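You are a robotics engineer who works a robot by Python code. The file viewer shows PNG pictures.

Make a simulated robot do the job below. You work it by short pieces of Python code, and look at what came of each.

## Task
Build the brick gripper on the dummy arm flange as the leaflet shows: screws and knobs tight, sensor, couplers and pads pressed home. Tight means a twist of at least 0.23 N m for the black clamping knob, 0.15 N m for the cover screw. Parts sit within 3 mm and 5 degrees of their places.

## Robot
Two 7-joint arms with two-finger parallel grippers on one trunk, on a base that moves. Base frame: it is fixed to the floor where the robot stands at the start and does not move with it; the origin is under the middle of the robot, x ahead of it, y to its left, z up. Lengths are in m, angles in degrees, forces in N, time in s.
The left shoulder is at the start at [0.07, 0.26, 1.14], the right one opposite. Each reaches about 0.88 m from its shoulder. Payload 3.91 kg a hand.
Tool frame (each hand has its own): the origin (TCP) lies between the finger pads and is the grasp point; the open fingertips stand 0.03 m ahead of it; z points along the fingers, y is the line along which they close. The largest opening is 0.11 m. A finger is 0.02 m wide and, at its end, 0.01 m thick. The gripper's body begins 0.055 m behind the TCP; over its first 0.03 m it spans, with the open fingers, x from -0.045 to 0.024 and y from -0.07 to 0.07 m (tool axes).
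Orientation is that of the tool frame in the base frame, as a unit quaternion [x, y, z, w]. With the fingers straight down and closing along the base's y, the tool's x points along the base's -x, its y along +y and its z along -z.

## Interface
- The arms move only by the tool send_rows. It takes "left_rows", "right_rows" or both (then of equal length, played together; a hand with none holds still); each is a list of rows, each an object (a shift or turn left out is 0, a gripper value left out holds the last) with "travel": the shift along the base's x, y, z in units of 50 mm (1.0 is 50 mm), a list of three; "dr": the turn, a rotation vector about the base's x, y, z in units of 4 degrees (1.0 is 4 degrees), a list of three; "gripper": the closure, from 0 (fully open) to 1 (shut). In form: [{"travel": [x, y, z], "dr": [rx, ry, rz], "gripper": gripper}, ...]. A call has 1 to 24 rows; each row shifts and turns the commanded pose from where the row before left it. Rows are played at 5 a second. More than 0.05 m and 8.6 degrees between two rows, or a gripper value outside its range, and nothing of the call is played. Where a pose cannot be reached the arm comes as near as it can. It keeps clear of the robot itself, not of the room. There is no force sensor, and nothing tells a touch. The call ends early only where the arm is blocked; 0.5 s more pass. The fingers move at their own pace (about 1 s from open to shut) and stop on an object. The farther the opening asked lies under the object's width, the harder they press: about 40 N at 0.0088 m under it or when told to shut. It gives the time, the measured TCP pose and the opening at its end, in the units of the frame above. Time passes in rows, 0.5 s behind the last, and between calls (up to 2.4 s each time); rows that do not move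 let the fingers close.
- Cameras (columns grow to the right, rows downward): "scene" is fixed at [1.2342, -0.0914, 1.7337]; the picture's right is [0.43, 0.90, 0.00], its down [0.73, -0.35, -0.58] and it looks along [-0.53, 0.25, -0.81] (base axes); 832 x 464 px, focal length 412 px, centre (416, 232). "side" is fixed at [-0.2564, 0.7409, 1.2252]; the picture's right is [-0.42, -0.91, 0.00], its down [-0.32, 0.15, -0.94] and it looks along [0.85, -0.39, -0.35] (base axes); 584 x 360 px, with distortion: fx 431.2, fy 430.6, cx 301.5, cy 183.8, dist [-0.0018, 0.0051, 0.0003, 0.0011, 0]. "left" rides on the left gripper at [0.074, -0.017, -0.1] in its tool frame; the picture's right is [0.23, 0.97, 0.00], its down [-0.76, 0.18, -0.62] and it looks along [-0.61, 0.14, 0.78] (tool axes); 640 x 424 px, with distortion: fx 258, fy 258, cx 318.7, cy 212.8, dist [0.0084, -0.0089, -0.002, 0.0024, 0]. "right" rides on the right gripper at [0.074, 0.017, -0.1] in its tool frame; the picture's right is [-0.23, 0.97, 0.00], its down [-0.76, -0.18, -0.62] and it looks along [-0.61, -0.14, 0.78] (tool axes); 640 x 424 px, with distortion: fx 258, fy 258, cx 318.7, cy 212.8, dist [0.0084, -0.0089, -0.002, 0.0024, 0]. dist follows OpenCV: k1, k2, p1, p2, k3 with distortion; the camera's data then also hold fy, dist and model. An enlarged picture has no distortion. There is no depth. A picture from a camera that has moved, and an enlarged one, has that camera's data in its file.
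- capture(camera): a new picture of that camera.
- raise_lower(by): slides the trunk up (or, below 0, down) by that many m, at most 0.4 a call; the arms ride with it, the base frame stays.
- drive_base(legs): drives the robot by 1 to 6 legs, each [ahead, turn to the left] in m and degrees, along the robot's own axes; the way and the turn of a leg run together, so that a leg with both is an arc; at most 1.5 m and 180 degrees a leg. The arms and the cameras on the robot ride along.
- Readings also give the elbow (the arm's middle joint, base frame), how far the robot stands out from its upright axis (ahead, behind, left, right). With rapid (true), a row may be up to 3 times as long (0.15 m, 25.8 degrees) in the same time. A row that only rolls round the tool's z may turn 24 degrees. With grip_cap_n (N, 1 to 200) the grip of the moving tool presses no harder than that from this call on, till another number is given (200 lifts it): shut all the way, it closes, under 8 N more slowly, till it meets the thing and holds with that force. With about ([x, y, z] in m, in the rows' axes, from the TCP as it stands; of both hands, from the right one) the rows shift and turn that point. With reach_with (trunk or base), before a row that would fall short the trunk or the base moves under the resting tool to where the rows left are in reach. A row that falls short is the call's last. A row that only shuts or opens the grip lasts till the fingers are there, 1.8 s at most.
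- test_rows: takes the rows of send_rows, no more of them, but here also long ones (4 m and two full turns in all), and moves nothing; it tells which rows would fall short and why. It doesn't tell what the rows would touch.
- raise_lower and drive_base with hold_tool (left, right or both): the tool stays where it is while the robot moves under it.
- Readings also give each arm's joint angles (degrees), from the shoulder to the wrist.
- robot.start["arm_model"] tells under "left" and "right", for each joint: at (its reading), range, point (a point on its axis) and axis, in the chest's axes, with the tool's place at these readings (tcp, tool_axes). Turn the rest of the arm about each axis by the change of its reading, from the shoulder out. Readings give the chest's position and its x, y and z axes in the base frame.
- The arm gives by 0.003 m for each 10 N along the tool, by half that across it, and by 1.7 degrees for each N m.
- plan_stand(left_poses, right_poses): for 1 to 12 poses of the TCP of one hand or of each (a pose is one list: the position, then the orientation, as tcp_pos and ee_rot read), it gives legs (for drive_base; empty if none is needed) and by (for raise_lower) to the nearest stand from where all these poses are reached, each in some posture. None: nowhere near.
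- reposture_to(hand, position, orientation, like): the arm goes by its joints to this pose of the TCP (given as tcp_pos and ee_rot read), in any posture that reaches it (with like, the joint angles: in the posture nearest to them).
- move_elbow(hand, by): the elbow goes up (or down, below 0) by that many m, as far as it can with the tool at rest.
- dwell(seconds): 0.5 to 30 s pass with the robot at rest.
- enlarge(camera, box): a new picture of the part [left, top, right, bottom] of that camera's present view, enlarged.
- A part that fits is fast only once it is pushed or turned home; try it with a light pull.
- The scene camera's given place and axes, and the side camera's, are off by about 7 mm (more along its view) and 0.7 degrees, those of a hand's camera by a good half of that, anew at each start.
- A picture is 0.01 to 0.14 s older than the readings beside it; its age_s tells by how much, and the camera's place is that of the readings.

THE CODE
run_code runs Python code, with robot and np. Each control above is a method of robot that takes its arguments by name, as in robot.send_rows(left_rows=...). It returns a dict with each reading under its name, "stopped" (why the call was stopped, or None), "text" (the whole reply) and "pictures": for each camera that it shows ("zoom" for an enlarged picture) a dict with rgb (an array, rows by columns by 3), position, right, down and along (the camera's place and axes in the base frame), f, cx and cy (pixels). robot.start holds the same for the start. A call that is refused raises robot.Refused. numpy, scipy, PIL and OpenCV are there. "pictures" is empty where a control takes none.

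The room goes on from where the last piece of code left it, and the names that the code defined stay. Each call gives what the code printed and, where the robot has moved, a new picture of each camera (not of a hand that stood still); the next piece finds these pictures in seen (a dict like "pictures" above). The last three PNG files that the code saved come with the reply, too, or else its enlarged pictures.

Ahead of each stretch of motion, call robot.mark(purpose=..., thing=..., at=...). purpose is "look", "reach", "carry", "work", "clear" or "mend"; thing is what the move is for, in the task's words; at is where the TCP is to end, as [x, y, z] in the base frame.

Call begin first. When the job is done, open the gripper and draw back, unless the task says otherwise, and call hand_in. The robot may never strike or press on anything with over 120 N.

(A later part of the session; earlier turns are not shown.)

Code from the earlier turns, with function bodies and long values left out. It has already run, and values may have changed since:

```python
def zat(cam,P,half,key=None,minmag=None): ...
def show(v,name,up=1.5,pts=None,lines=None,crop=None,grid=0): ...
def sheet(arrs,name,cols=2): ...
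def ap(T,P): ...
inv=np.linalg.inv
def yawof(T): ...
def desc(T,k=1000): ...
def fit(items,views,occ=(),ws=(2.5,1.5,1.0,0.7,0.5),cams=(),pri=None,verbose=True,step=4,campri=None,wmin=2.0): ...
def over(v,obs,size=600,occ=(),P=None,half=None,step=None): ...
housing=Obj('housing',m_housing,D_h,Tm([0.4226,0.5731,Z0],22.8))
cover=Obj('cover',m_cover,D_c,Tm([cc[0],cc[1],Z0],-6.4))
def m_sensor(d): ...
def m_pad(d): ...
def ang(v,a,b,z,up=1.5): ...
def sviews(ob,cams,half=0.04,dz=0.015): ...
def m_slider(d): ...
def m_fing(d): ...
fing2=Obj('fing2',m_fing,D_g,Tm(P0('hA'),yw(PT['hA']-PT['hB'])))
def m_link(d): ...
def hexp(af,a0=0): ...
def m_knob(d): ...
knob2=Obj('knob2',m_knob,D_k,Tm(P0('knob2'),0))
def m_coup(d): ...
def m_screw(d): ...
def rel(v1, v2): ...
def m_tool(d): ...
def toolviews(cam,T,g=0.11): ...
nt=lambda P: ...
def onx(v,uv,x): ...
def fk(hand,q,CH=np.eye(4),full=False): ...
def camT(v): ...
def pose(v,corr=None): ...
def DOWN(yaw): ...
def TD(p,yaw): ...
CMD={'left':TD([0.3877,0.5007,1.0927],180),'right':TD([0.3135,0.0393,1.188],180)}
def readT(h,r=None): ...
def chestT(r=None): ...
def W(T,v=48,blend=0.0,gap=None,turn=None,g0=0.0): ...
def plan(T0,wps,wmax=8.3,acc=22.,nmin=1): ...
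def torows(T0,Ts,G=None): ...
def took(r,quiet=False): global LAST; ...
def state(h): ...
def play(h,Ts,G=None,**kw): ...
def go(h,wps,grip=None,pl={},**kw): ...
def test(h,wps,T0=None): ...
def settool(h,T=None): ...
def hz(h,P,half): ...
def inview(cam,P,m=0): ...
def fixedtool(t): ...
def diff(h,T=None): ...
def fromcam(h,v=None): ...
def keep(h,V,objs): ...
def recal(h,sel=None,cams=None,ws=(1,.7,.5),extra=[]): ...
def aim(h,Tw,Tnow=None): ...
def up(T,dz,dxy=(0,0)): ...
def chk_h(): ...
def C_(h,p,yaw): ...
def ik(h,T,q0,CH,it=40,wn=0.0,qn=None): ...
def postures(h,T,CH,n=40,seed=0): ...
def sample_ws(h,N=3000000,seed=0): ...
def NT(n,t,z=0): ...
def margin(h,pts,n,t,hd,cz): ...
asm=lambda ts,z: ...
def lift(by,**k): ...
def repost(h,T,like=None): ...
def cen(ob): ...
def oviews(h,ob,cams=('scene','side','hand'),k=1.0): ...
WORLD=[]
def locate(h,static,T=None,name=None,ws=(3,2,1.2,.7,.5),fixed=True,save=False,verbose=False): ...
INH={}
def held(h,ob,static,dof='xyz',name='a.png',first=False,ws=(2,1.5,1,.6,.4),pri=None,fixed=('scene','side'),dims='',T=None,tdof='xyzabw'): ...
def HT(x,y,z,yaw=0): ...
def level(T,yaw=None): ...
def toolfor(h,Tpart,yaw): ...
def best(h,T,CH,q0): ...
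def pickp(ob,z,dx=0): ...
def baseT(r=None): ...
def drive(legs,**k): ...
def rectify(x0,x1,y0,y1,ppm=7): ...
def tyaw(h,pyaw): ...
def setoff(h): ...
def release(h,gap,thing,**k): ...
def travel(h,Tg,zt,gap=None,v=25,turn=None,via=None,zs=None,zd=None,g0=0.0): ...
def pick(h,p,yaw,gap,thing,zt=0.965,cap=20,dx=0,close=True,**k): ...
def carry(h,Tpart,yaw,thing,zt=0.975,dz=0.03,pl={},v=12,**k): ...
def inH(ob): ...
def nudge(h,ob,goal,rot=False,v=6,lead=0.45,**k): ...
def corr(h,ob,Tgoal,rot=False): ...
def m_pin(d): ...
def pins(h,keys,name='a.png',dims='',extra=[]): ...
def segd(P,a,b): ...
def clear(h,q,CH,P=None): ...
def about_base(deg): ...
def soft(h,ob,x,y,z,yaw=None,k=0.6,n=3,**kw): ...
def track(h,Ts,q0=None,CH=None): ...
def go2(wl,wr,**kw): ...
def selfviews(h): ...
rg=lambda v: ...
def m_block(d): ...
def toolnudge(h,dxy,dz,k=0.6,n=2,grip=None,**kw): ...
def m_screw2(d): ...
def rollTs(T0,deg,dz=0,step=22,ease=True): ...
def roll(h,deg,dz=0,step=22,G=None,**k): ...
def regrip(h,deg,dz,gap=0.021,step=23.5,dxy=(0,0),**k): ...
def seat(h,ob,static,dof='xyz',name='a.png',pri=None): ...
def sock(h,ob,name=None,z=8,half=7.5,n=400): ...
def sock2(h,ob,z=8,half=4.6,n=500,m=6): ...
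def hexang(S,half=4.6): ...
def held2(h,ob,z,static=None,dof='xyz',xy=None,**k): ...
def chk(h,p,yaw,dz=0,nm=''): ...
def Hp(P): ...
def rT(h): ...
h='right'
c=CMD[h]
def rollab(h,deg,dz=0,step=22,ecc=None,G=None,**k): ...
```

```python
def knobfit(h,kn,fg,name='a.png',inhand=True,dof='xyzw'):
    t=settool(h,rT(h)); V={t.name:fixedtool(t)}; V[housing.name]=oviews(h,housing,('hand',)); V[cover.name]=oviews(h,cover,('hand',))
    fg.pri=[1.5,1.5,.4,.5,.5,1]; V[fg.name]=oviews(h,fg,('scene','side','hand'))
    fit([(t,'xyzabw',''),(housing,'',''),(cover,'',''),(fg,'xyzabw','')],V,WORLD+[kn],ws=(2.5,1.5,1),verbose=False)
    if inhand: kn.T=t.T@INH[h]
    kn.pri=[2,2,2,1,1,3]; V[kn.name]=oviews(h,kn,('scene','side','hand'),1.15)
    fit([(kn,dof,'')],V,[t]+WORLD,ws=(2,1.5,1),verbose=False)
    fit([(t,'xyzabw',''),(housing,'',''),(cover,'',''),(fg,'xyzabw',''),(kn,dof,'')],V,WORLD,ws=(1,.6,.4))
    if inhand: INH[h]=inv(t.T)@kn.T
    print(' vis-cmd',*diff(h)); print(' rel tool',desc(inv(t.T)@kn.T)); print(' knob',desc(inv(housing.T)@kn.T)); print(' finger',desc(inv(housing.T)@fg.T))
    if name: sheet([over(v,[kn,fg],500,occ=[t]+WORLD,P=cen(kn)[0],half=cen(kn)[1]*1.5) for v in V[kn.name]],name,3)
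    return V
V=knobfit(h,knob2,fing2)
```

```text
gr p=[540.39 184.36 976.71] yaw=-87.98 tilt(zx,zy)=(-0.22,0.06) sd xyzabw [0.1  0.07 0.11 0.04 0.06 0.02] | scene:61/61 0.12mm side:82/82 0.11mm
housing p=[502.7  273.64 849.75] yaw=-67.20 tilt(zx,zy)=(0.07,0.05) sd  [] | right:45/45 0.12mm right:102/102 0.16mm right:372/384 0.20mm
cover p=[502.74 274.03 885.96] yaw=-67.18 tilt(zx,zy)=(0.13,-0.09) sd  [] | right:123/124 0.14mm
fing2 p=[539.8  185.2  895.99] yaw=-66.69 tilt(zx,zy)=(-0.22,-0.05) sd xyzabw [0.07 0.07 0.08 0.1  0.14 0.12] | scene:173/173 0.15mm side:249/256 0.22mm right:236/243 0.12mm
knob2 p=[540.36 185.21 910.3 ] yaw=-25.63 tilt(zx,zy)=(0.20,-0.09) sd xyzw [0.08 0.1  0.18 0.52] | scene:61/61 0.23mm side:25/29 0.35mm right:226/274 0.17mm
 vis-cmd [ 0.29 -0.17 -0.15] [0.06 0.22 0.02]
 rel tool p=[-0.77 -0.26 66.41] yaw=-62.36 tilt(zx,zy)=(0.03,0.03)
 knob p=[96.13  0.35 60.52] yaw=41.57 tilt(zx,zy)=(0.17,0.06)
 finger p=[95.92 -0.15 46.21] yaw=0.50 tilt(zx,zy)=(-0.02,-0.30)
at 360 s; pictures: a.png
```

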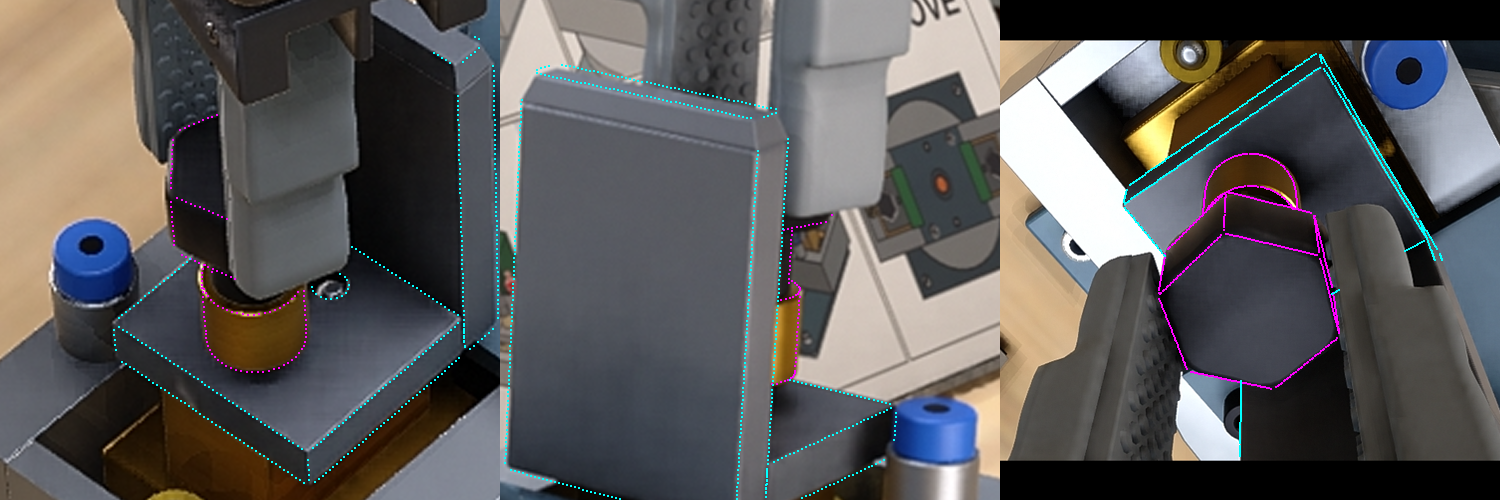

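```python
def windback(h,deg,lift,gap=0.032,dxy=(0,0)):
    T0=CMD[h]; T1=up(T0,lift,dxy); Ts=[T0,up(T0,lift*0.5,np.array(dxy)*0.5),T1]+rollTs(T1,deg,0,23.5)
    return Ts,[gap]+[None]*(len(Ts)-1)
Ts,G=windback(h,240,0.0135); play(h,Ts,G)
V=knobfit(h,knob2,fing2,inhand=False)
```

```text
right t=364.2 read-cmd mm [ 2.8  0.7 -2.5] deg [-0.03 -0.11 -0.02] gap 31.7 q [86.7, 3.1, -128.2, 122.6, -58.1, -22.4, -78.1] elbow [0.7404, 0.1762, 1.3753] chest z 1.4162
gr p=[540.12 185.71 987.83] yaw=152.11 tilt(zx,zy)=(0.21,-0.09) sd xyzabw [0.08 0.06 0.1  0.04 0.05 0.06] | scene:88/88 0.16mm side:123/123 0.16mm
housing p=[502.7  273.64 849.75] yaw=-67.20 tilt(zx,zy)=(0.07,0.05) sd  [] | right:323/326 0.08mm
cover p=[502.74 274.03 885.96] yaw=-67.18 tilt(zx,zy)=(0.13,-0.09) sd  [] | 
fing2 p=[539.6  184.91 896.1 ] yaw=-66.94 tilt(zx,zy)=(-0.28,0.33) sd xyzabw [0.08 0.08 0.09 0.08 0.12 0.11] | scene:205/205 0.16mm side:247/254 0.26mm right:276/318 0.22mm
knob2 p=[539.4  185.47 909.53] yaw=-27.10 tilt(zx,zy)=(0.19,-0.09) sd xyzw [0.07 0.07 0.12 0.49] | scene:97/105 0.28mm side:46/47 0.24mm right:227/270 0.16mm
 vis-cmd [ 0.02  1.17 -2.53] [-0.09 -0.21  0.11]
 rel tool p=[ 0.84 -0.57 78.3 ] yaw=179.21 tilt(zx,zy)=(-0.44,0.03)
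 knob p=[95.52 -0.43 59.75] yaw=40.10 tilt(zx,zy)=(0.18,0.06)
 finger p=[96.11 -0.44 46.33] yaw=0.25 tilt(zx,zy)=(-0.40,-0.22)
at 364 s; pictures: scene, right, side, a.png
```

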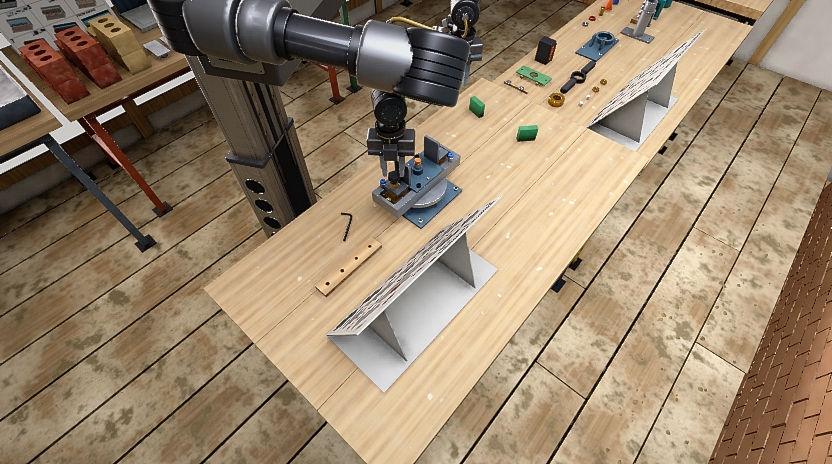

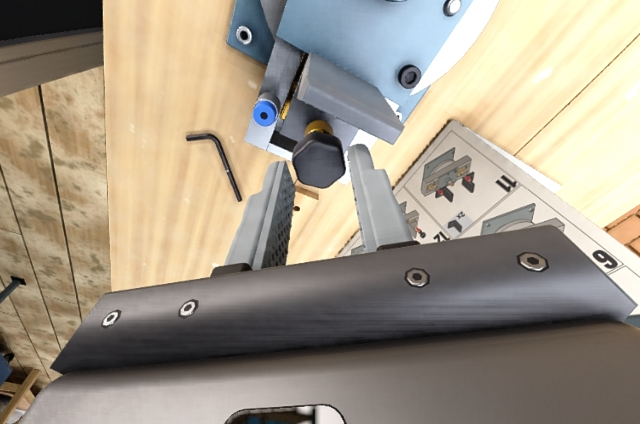

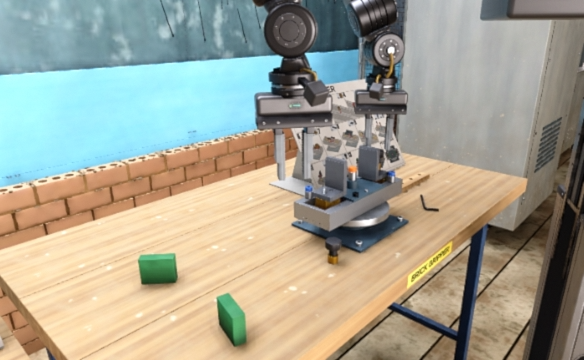

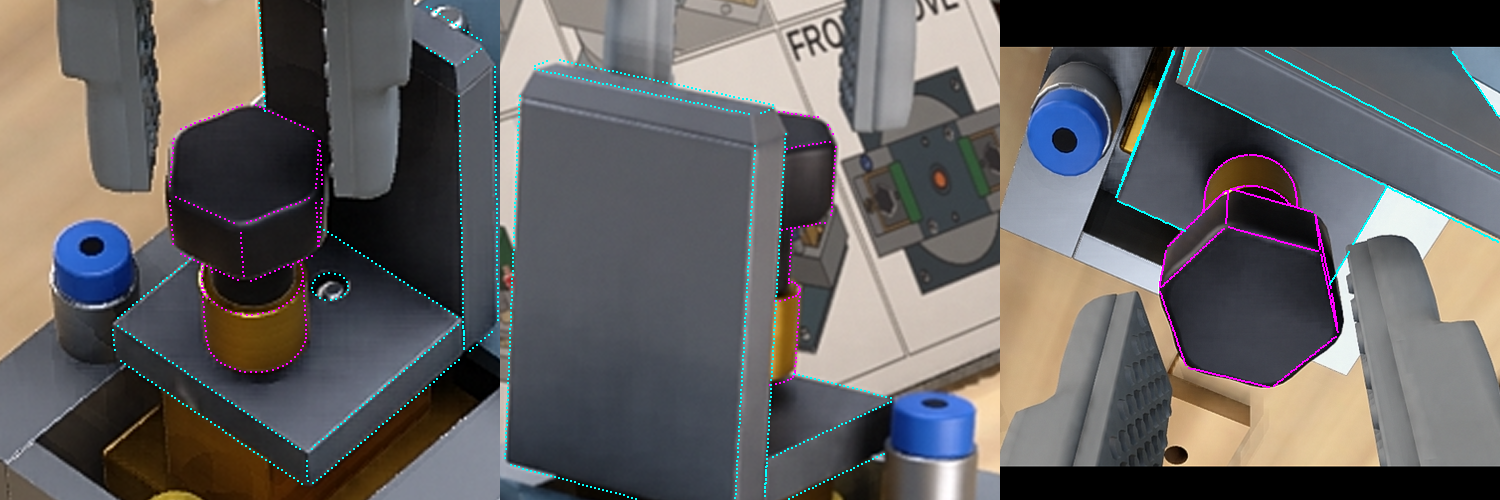

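```python
def godown(T1,drop,dxy=(0,0)):
    T2=up(T1,-drop,dxy); return [up(T1,-drop*0.5,dxy),T2,T2],[None,None,0.0]
Ts=rollTs(CMD[h],60,0,23.5); A,B=godown(Ts[-1],0.0100,(-0.0004,-0.0002)); play(h,Ts+A,[None]*len(Ts)+B)
for i in range(3):
    roll(h,-300,-0.0012,step=23.5)
    if i<2:
        Ts,G=windback(h,300,0.0105); A,B=godown(Ts[-1],0.0103); play(h,Ts+A,G+B)
Ts,G=windback(h,240,0.0105); play(h,Ts,G)
knob2.T=HT(95.6,-0.3,56.6,40.1-900)
V=knobfit(h,knob2,fing2,inhand=False)
```

```text
right t=366.2 read-cmd mm [ 1.4  1.1 -0.7] deg [ 0.14 -0.08 -0.2 ] gap 27.3 q [85.0, 3.5, -128.1, 121.3, -58.3, -23.5, -139.1] elbow [0.7455, 0.1751, 1.3635] chest z 1.4166
right t=369.5 read-cmd mm [ 1.5  0.1 -2.4] deg [ 0.16  0.   -0.38] gap 27.3 q [76.9, 8.8, -116.3, 120.6, -71.6, -25.4, 158.9] elbow [0.7627, 0.1461, 1.3186] chest z 1.4159
right t=374.4 read-cmd mm [ 1.8  0.2 -2.9] deg [ 0.   -0.   -0.09] gap 27.3 q [84.2, 4.1, -127.2, 121.1, -59.4, -23.6, -139.6] elbow [0.7491, 0.1712, 1.3581] chest z 1.4163
right t=377.7 read-cmd mm [ 1.7 -0.1 -2.2] deg [ 0.16  0.   -0.06] gap 27.3 q [78.1, 8.1, -117.9, 120.9, -70.0, -25.2, 159.2] elbow [0.7614, 0.1522, 1.3232] chest z 1.4139
right t=382.9 read-cmd mm [ 1.7  1.3 -1.6] deg [ 0.14 -0.08 -0.31] gap 27.5 q [85.0, 3.4, -128.6, 121.1, -57.7, -23.6, -139.4] elbow [0.7448, 0.1754, 1.3643] chest z 1.416
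right t=386.3 read-cmd mm [ 0.4  0.1 -0.5] deg [ 0.08  0.08 -0.46] gap 27.5 q [76.5, 8.8, -116.2, 120.4, -71.8, -25.7, 158.7] elbow [0.7625, 0.1458, 1.3105] chest z 1.4143
right t=390.1 read-cmd mm [ 1.4  0.2 -2.2] deg [-0.06 -0.22  0.12] gap 32.3 q [86.5, 3.0, -128.4, 122.4, -57.9, -22.7, -78.3] elbow [0.7425, 0.1797, 1.3744] chest z 1.4148
gr p=[539.84 185.07 985.88] yaw=152.18 tilt(zx,zy)=(0.06,0.13) sd xyzabw [0.09 0.07 0.11 0.05 0.05 0.06] | scene:88/88 0.23mm side:121/122 0.21mm
housing p=[502.7  273.64 849.75] yaw=-67.20 tilt(zx,zy)=(0.07,0.05) sd  [] | right:323/327 0.07mm
cover p=[502.74 274.03 885.96] yaw=-67.18 tilt(zx,zy)=(0.13,-0.09) sd  [] | 
fing2 p=[539.38 184.37 896.1 ] yaw=-67.57 tilt(zx,zy)=(-0.07,0.18) sd xyzabw [0.08 0.08 0.09 0.08 0.12 0.11] | scene:205/205 0.16mm side:246/254 0.25mm right:270/318 0.20mm
knob2 p=[539.34 184.86 906.55] yaw=151.47 tilt(zx,zy)=(0.07,0.05) sd xyzw [0.07 0.07 0.13 0.46] | scene:98/105 0.29mm side:45/49 0.30mm right:213/266 0.12mm
 vis-cmd [ 0.14  0.73 -1.78] [ 0.13 -0.06  0.18]
 rel tool p=[ 0.34 -0.61 79.32] yaw=0.70 tilt(zx,zy)=(-0.04,0.22)
 knob p=[96.05 -0.72 56.77] yaw=-141.33 tilt(zx,zy)=(0.00,0.00)
 finger p=[96.52 -0.86 46.32] yaw=-0.38 tilt(zx,zy)=(-0.18,-0.08)
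at 390 s; pictures: scene, side, a.png
```

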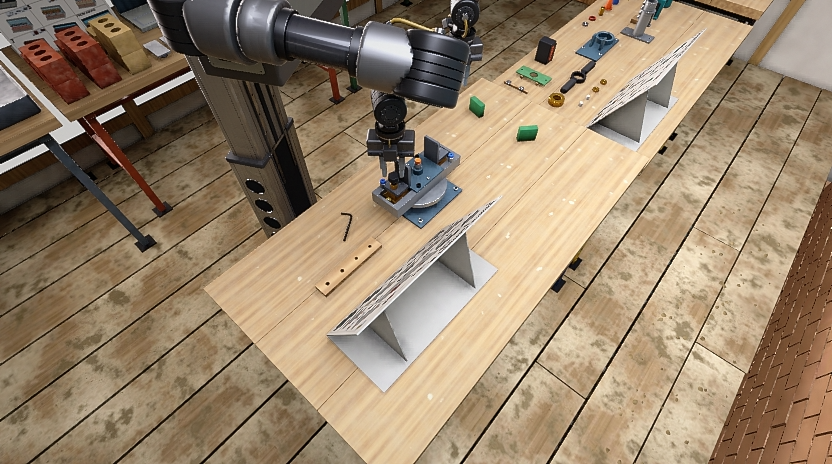

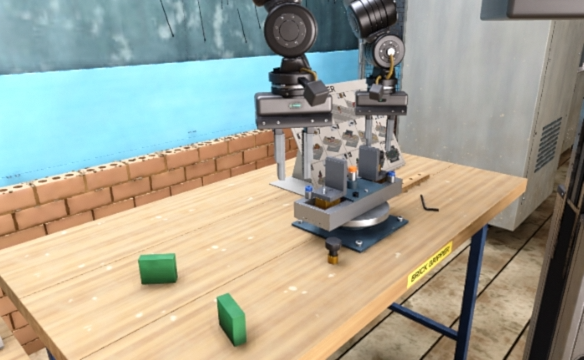

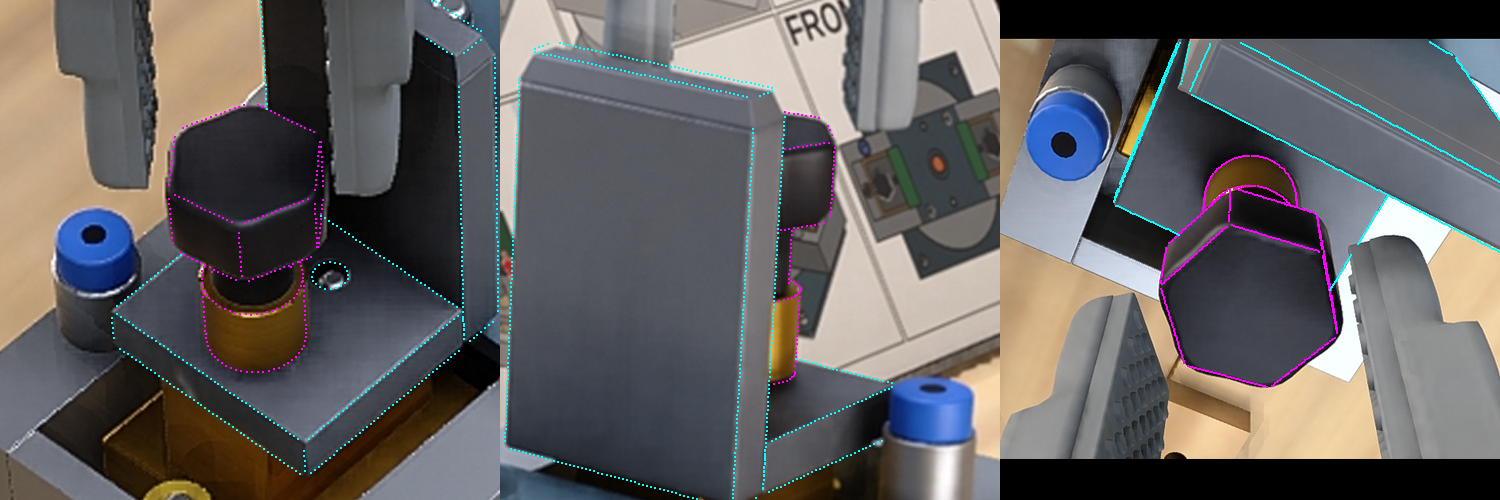

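```python
A,B=godown(CMD[h],0.0108,(-0.0003,0.0001)); play(h,A,B)
import io,contextlib
KL=[]
def kmeas(h,kn,fg,tot,first=False,name=None):
    if first: t=settool(h,rT(h)); INH[h]=inv(t.T)@kn.T
    with contextlib.redirect_stdout(io.StringIO()): knobfit(h,kn,fg,name=name)
    d=diff(h); KL.append((tot,d[1][2],yawof(INH[h]))); print('turned',tot,'wind-up %.2f'%d[1][2],'vis-cmd',d[0],'in hand',desc(INH[h]),'| knob',np.round(inH(kn),2),'yaw %.1f'%yawof(kn.T),'finger',desc(inv(housing.T)@fg.T)); return d[1][2]
kmeas(h,knob2,fing2,0,first=True)
roll(h,-125,-0.0004,step=20); kmeas(h,knob2,fing2,125,name='a.png')
```

```text
right t=391.4 read-cmd mm [ 2.9  0.6 -2.3] deg [-0.06 -0.22 -0.13] gap 27.5 q [84.9, 3.1, -129.0, 120.8, -57.4, -23.4, -79.6] elbow [0.7394, 0.1776, 1.3634] chest z 1.4148
turned 0 wind-up -0.05 vis-cmd [ 0.36  0.69 -2.52] in hand p=[ 0.48  0.16 67.87] yaw=1.60 tilt(zx,zy)=(-0.02,0.07) | knob [95.7  -0.26 56.68] yaw 150.3 finger p=[96.39 -0.83 46.15] yaw=-0.06 tilt(zx,zy)=(0.37,0.50)
right t=393.4 read-cmd mm [ 2.6  0.6 -2.3] deg [-0.05  0.22 -0.29] gap 27.5 q [79.7, 7.0, -121.4, 120.1, -65.8, -24.7, 43.6] elbow [0.757, 0.1558, 1.3311] chest z 1.4159
turned 125 wind-up -0.18 vis-cmd [ 0.29  0.87 -2.34] in hand p=[ 0.32  0.15 67.88] yaw=0.45 tilt(zx,zy)=(-0.01,-0.07) | knob [95.85 -0.03 56.45] yaw 26.4 finger p=[96.21 -0.71 46.15] yaw=-0.13 tilt(zx,zy)=(0.38,0.16)
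at 393 s; pictures: scene, right, side, a.png
```

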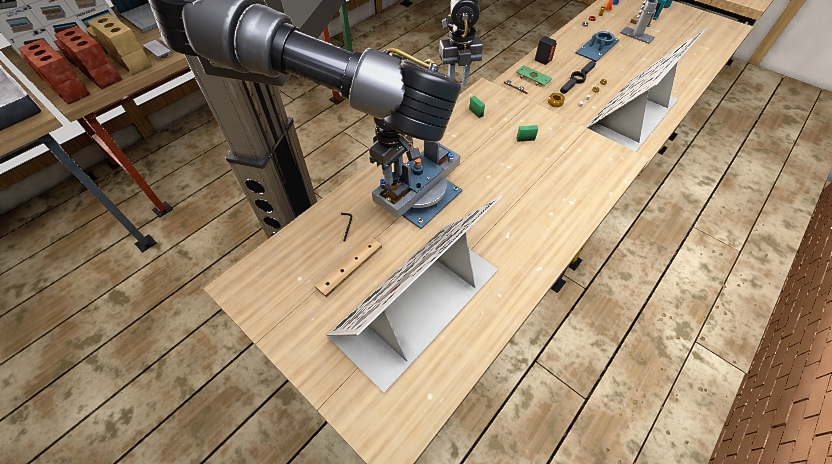

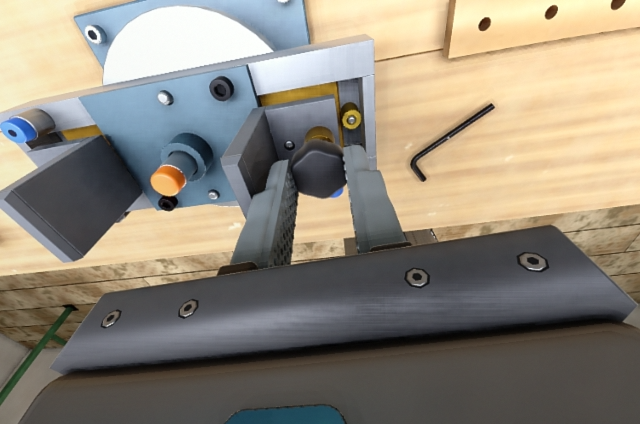

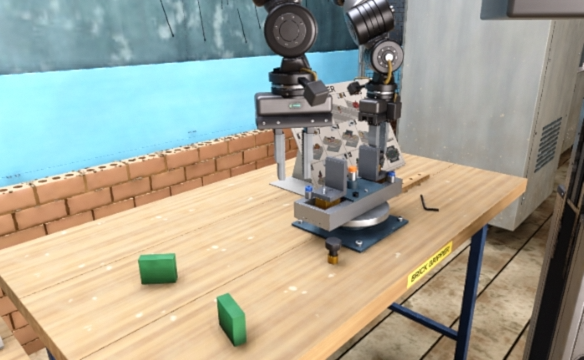

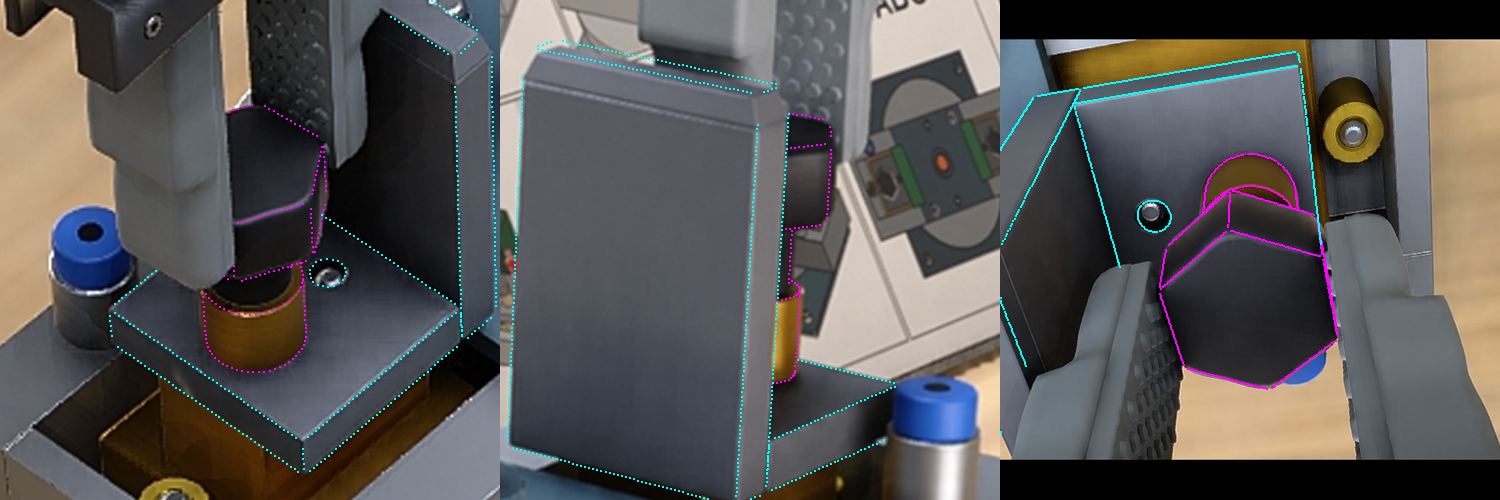

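```python
tot=125
for i in range(7):
    roll(h,-15,0,step=8); tot+=15
    w=kmeas(h,knob2,fing2,tot,name='a.png')
    if w>0.55 or abs(yawof(INH[h])-1)>4: break
```

```text
right t=394.4 read-cmd mm [ 2.6  0.6 -2.4] deg [-0.13  0.1  -0.07] gap 27.5 q [78.9, 7.5, -120.2, 120.1, -67.1, -24.9, 58.2] elbow [0.7595, 0.1529, 1.3304] chest z 1.4159
turned 140 wind-up 0.01 vis-cmd [ 0.29  0.83 -2.53] in hand p=[ 0.32  0.17 67.87] yaw=0.29 tilt(zx,zy)=(-0.04,-0.13) | knob [95.9  -0.11 56.28] yaw 11.7 finger p=[96.25 -0.65 46.23] yaw=-0.19 tilt(zx,zy)=(0.00,-0.18)
right t=395.3 read-cmd mm [ 2.6  0.7 -2.4] deg [ 0.    0.11 -0.09] gap 27.5 q [79.1, 7.6, -120.0, 120.4, -67.3, -24.8, 73.5] elbow [0.7568, 0.1535, 1.3278] chest z 1.4149
turned 155 wind-up 0.12 vis-cmd [ 0.29  0.79 -2.23] in hand p=[ 0.36  0.15 67.79] yaw=0.33 tilt(zx,zy)=(-0.06,-0.13) | knob [96.28 -0.1  56.65] yaw -3.2 finger p=[96.4  -0.69 46.25] yaw=-0.20 tilt(zx,zy)=(-0.20,-0.01)
right t=396.1 read-cmd mm [ 0.9  0.3 -3.3] deg [-0.08  0.24 -0.06] gap 27.5 q [78.3, 8.0, -118.9, 120.4, -68.5, -25.1, 88.4] elbow [0.7591, 0.1509, 1.3233] chest z 1.415
turned 170 wind-up 0.13 vis-cmd [ 0.43  0.63 -2.32] in hand p=[ 0.31  0.16 67.82] yaw=0.02 tilt(zx,zy)=(-0.09,-0.14) | knob [96.19 -0.16 56.54] yaw -17.9 finger p=[96.33 -0.57 46.27] yaw=-0.20 tilt(zx,zy)=(-0.13,-0.23)
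right t=397.1 read-cmd mm [ 0.9  0.3 -3.4] deg [0.17 0.19 0.01] gap 27.5 q [77.5, 8.4, -117.8, 120.3, -69.8, -25.4, 103.2] elbow [0.7601, 0.1458, 1.3203] chest z 1.415
turned 185 wind-up 0.14 vis-cmd [ 0.47  0.61 -2.67] in hand p=[ 0.77  0.27 66.69] yaw=0.87 tilt(zx,zy)=(-0.15,-0.15) | knob [96.58 -0.07 57.31] yaw -33.7 finger p=[96.32 -0.43 46.31] yaw=-0.10 tilt(zx,zy)=(0.28,-0.03)
right t=398.1 read-cmd mm [ 0.9  0.4 -3.4] deg [ 0.26  0.01 -0.01] gap 27.5 q [77.3, 8.4, -117.8, 120.2, -69.9, -25.6, 118.0] elbow [0.7601, 0.1458, 1.3203] chest z 1.416
turned 200 wind-up 0.12 vis-cmd [ 0.37  0.75 -2.92] in hand p=[ 0.64  0.31 66.9 ] yaw=0.86 tilt(zx,zy)=(-0.18,-0.14) | knob [96.42 -0.3  56.86] yaw -48.7 finger p=[96.28 -0.55 46.18] yaw=-0.18 tilt(zx,zy)=(0.30,0.03)
right t=399.1 read-cmd mm [ 0.9  0.4 -3.5] deg [ 0.26 -0.02 -0.09] gap 27.5 q [76.5, 8.8, -116.7, 120.1, -71.2, -25.9, 133.1] elbow [0.7598, 0.1446, 1.3128] chest z 1.416
turned 215 wind-up 0.07 vis-cmd [ 0.47  0.8  -2.89] in hand p=[ 0.5   0.25 67.39] yaw=0.51 tilt(zx,zy)=(-0.20,-0.14) | knob [96.27 -0.3  56.4 ] yaw -63.4 finger p=[96.34 -0.45 46.2 ] yaw=-0.21 tilt(zx,zy)=(0.18,-0.18)
right t=400.0 read-cmd mm [ 1.   0.5 -3.5] deg [ 0.09 -0.07 -0.07] gap 27.5 q [75.8, 9.1, -115.6, 120.0, -72.5, -26.0, 148.0] elbow [0.7602, 0.1418, 1.3123] chest z 1.416
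turned 230 wind-up 0.06 vis-cmd [ 0.68  0.78 -2.73] in hand p=[ 0.54 -0.13 67.62] yaw=-1.72 tilt(zx,zy)=(-0.23,-0.12) | knob [96.35  0.09 56.32] yaw -76.2 finger p=[96.25 -0.62 46.15] yaw=-0.11 tilt(zx,zy)=(-0.00,-0.10)
at 400 s; pictures: scene, right, side, a.png
```

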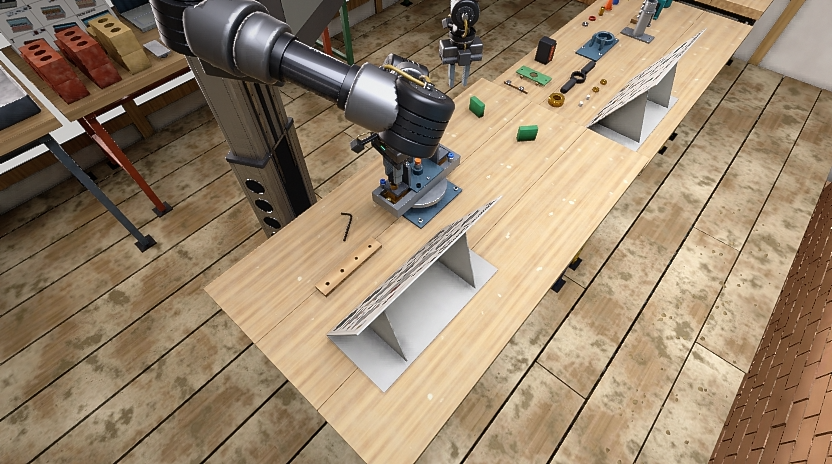

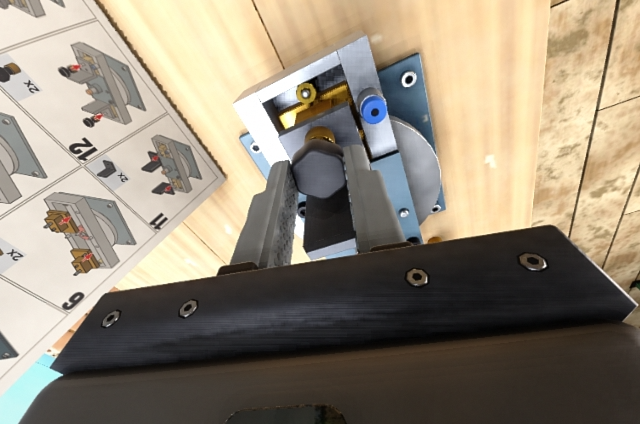

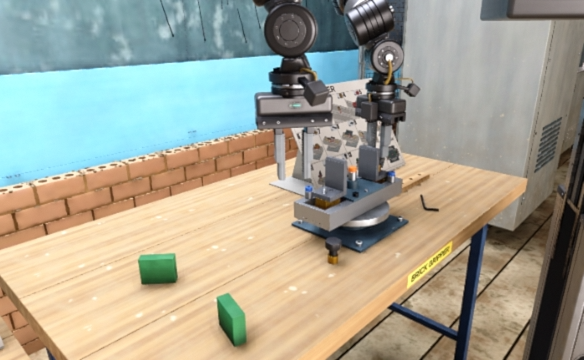

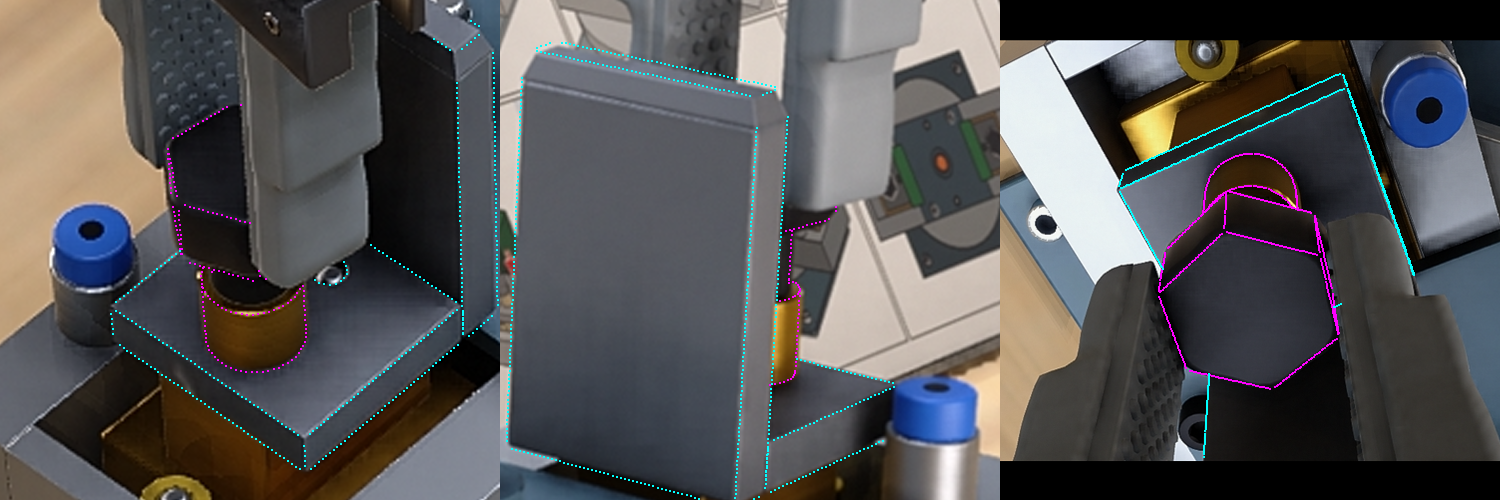

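```python
roll(h,-20,0,step=10); tot+=20
w=kmeas(h,knob2,fing2,tot,name='a.png')
P=ap(knob2.T,(0,0,0.002)); sheet([show(zat('scene',P,0.012),None,1),show(zat('side',P,0.012),None,1.3)],'b.png',2)
```

```text
right t=400.9 read-cmd mm [ 1.   0.5 -3.6] deg [ 0.08 -0.09 -0.35] gap 27.5 q [77.7, 7.9, -118.4, 120.3, -69.5, -25.6, 169.0] elbow [0.7571, 0.1478, 1.3233] chest z 1.4159
turned 250 wind-up -0.22 vis-cmd [ 1.16  0.51 -3.  ] in hand p=[ 0.8  -0.1  66.93] yaw=-1.77 tilt(zx,zy)=(-0.21,-0.13) | knob [96.75 -0.06 56.75] yaw -96.5 finger p=[96.43 -0.39 46.32] yaw=-0.13 tilt(zx,zy)=(0.38,0.10)
at 401 s; pictures: scene, right, side, a.png, b.png
```

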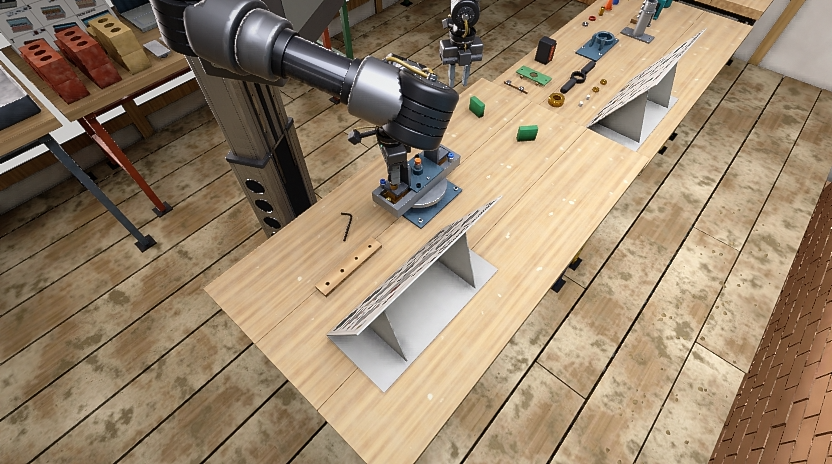

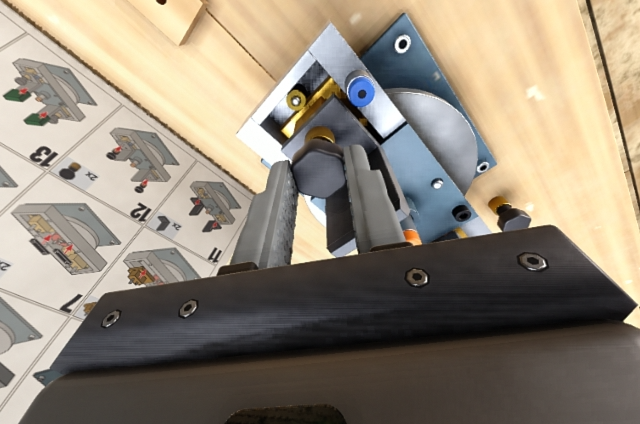

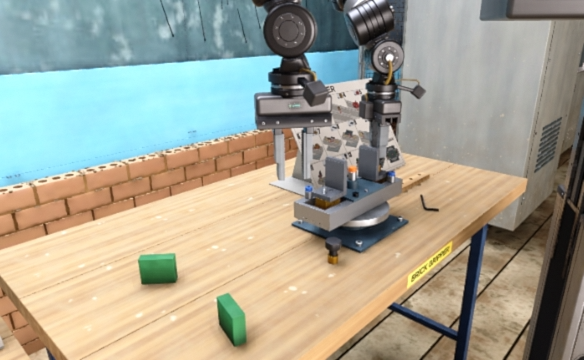

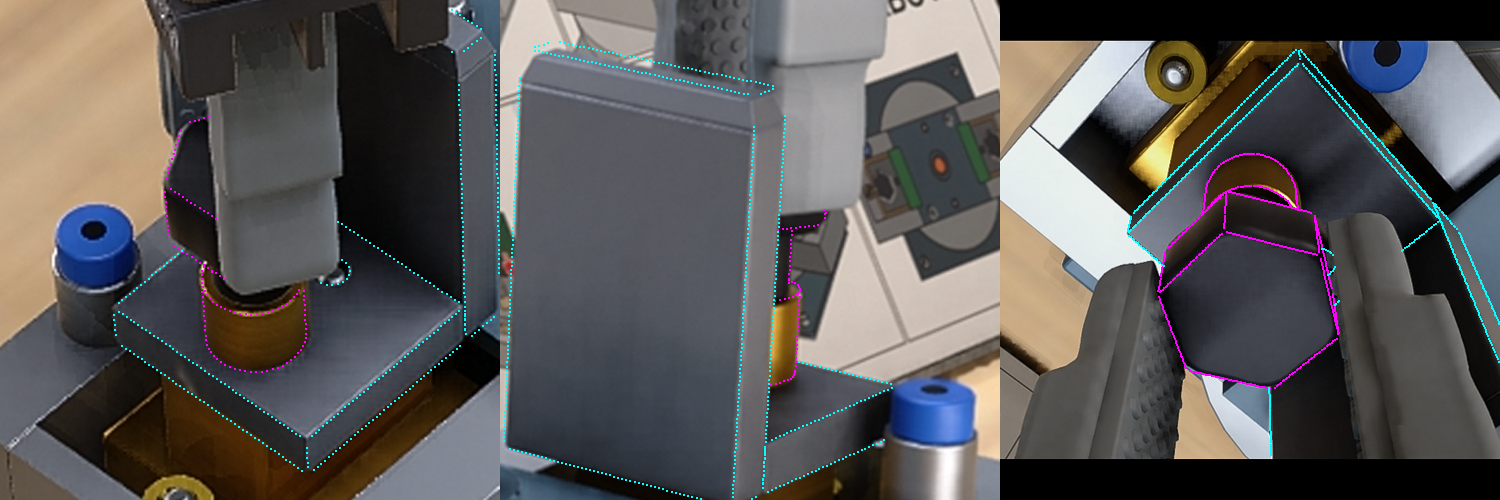

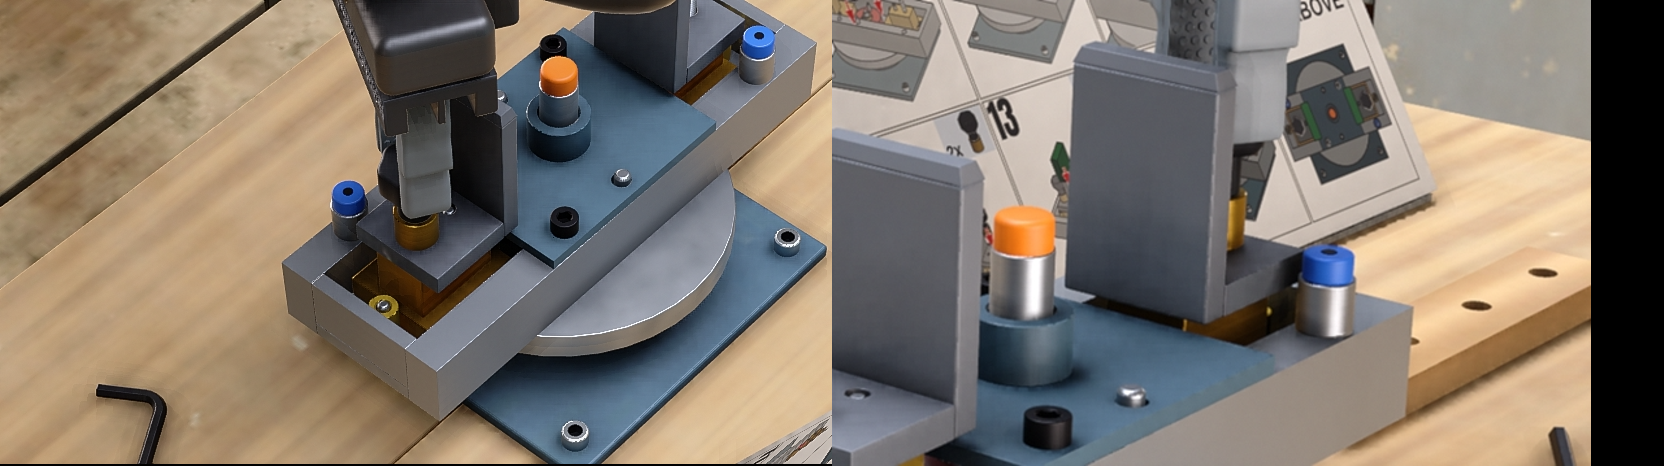

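```python
Ts,G=windback(h,240,0.0110); play(h,Ts,G)
V=knobfit(h,knob2,fing2,inhand=False)
```

```text
right t=404.7 read-cmd mm [ 0.4 -0.  -3.2] deg [ 0.11 -0.04 -0.03] gap 31.4 q [84.4, 4.3, -126.3, 121.7, -60.3, -23.3, -69.2] elbow [0.7464, 0.1714, 1.363] chest z 1.4184
gr p=[539.23 185.29 984.57] yaw=142.10 tilt(zx,zy)=(-0.02,0.01) sd xyzabw [0.08 0.06 0.09 0.04 0.05 0.06] | scene:83/83 0.08mm side:119/120 0.17mm
housing p=[502.7  273.64 849.75] yaw=-67.20 tilt(zx,zy)=(0.07,0.05) sd  [] | right:381/393 0.07mm
cover p=[502.74 274.03 885.96] yaw=-67.18 tilt(zx,zy)=(0.13,-0.09) sd  [] | 
fing2 p=[539.4  184.5  895.96] yaw=-67.40 tilt(zx,zy)=(0.62,-0.09) sd xyzabw [0.11 0.08 0.09 0.08 0.14 0.11] | scene:206/207 0.14mm side:236/255 0.22mm right:185/242 0.13mm
knob2 p=[539.15 184.9  905.74] yaw=-94.76 tilt(zx,zy)=(0.44,-0.08) sd xyzw [0.07 0.08 0.14 0.56] | scene:89/97 0.29mm side:48/48 0.30mm right:197/266 0.18mm
 vis-cmd [-0.17  0.85 -2.89] [0.01 0.02 0.1 ]
 rel tool p=[-0.21 -0.35 78.83] yaw=-123.13 tilt(zx,zy)=(-0.37,0.20)
 knob p=[95.95 -0.88 55.96] yaw=-27.56 tilt(zx,zy)=(0.26,0.29)
 finger p=[96.41 -0.79 46.18] yaw=-0.21 tilt(zx,zy)=(0.34,0.45)
at 405 s; pictures: scene, right, side, a.png
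```

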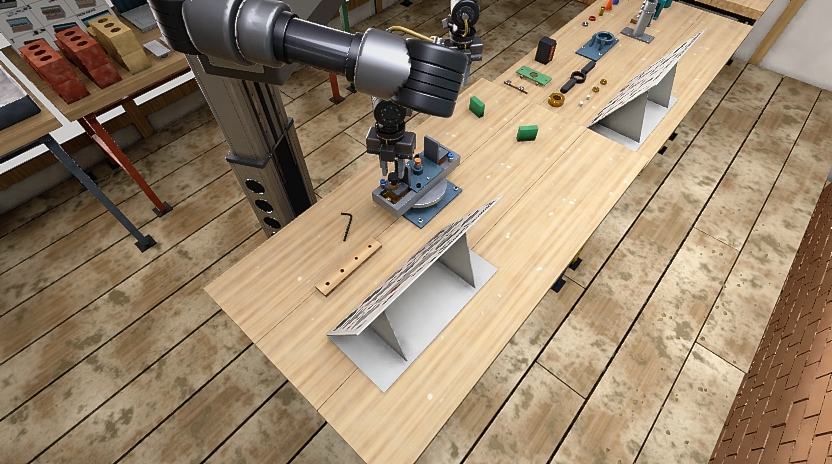

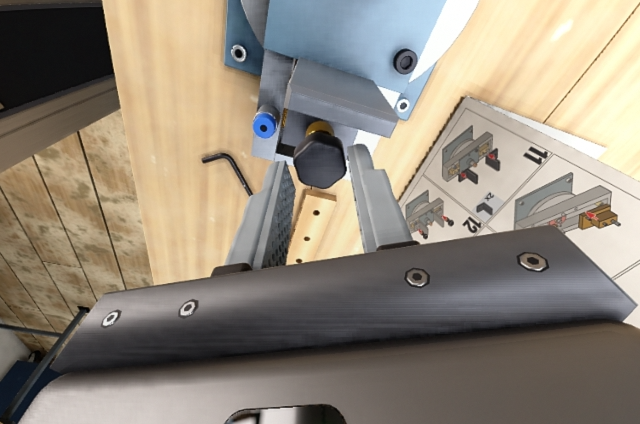

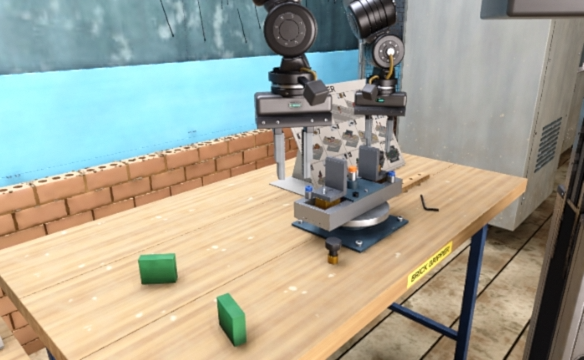

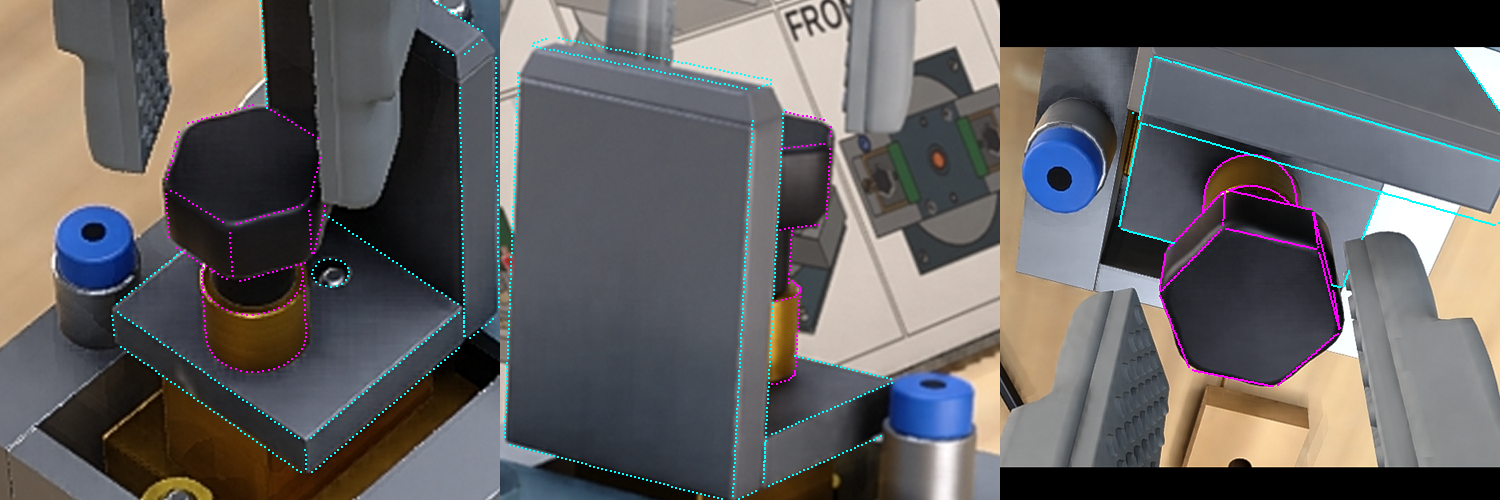

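```python
A,B=godown(CMD[h],0.0108,(0.0,-0.0002)); play(h,A,B)
kmeas(h,knob2,fing2,0,first=True); y0=yawof(INH[h]); tot=0
for st in(50,15,15,15,15,30,30):
    roll(h,-st,-0.0001,step=max(8,st/3)); tot+=st
    w=kmeas(h,knob2,fing2,tot,name='a.png')
    if w>0.55 or abs((yawof(INH[h])-y0+180)%360-180)>5: break
```

```text
right t=406.0 read-cmd mm [ 0.9  0.3 -3.7] deg [-0.15 -0.07 -0.17] gap 27.6 q [83.0, 4.4, -126.9, 120.3, -59.8, -24.1, -70.4] elbow [0.7461, 0.1679, 1.3564] chest z 1.4181
turned 0 wind-up -0.15 vis-cmd [ 0.32  0.79 -3.1 ] in hand p=[ 0.47 -0.32 67.74] yaw=-122.68 tilt(zx,zy)=(-0.40,0.21) | knob [95.89 -0.66 56.04] yaw -95.5 finger p=[96.44 -0.84 46.15] yaw=-0.32 tilt(zx,zy)=(0.33,0.39)
right t=407.6 read-cmd mm [ 0.6  0.4 -3.7] deg [-0.08 -0.08 -0.06] gap 27.6 q [80.8, 6.0, -123.6, 120.0, -63.5, -24.6, -21.2] elbow [0.7542, 0.1618, 1.3411] chest z 1.4182
turned 50 wind-up 0.02 vis-cmd [ 0.06  0.83 -2.37] in hand p=[ 0.15 -0.21 68.61] yaw=-122.07 tilt(zx,zy)=(-0.40,0.20) | knob [95.54 -0.46 55.8 ] yaw -145.9 finger p=[96.3  -0.79 46.14] yaw=-0.61 tilt(zx,zy)=(0.00,0.03)
right t=408.6 read-cmd mm [ 0.5  0.2 -3.6] deg [ 0.16 -0.02  0.25] gap 27.6 q [80.0, 6.5, -122.5, 120.3, -64.8, -25.3, -6.4] elbow [0.7533, 0.1568, 1.3356] chest z 1.4187
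turned 65 wind-up 0.38 vis-cmd [-0.24  0.79 -2.57] in hand p=[ 0.08  0.   68.02] yaw=-121.52 tilt(zx,zy)=(-0.40,0.04) | knob [95.49 -0.19 56.09] yaw -161.1 finger p=[96.1  -0.83 46.26] yaw=-0.98 tilt(zx,zy)=(0.21,0.15)
right t=409.4 read-cmd mm [ 0.5  0.5 -3.4] deg [0.04 0.16 0.42] gap 27.1 q [79.8, 6.7, -122.2, 120.1, -65.1, -25.2, 8.0] elbow [0.7544, 0.1548, 1.333] chest z 1.4189
turned 80 wind-up 0.63 vis-cmd [ 0.26  1.48 -2.51] in hand p=[ 0.04  0.04 68.19] yaw=-119.28 tilt(zx,zy)=(-0.45,0.12) | knob [95.24 -0.04 55.88] yaw -178.1 finger p=[96.52 -0.6  46.27] yaw=-0.53 tilt(zx,zy)=(-0.97,-0.40)
at 409 s; pictures: scene, right, side, a.png
```

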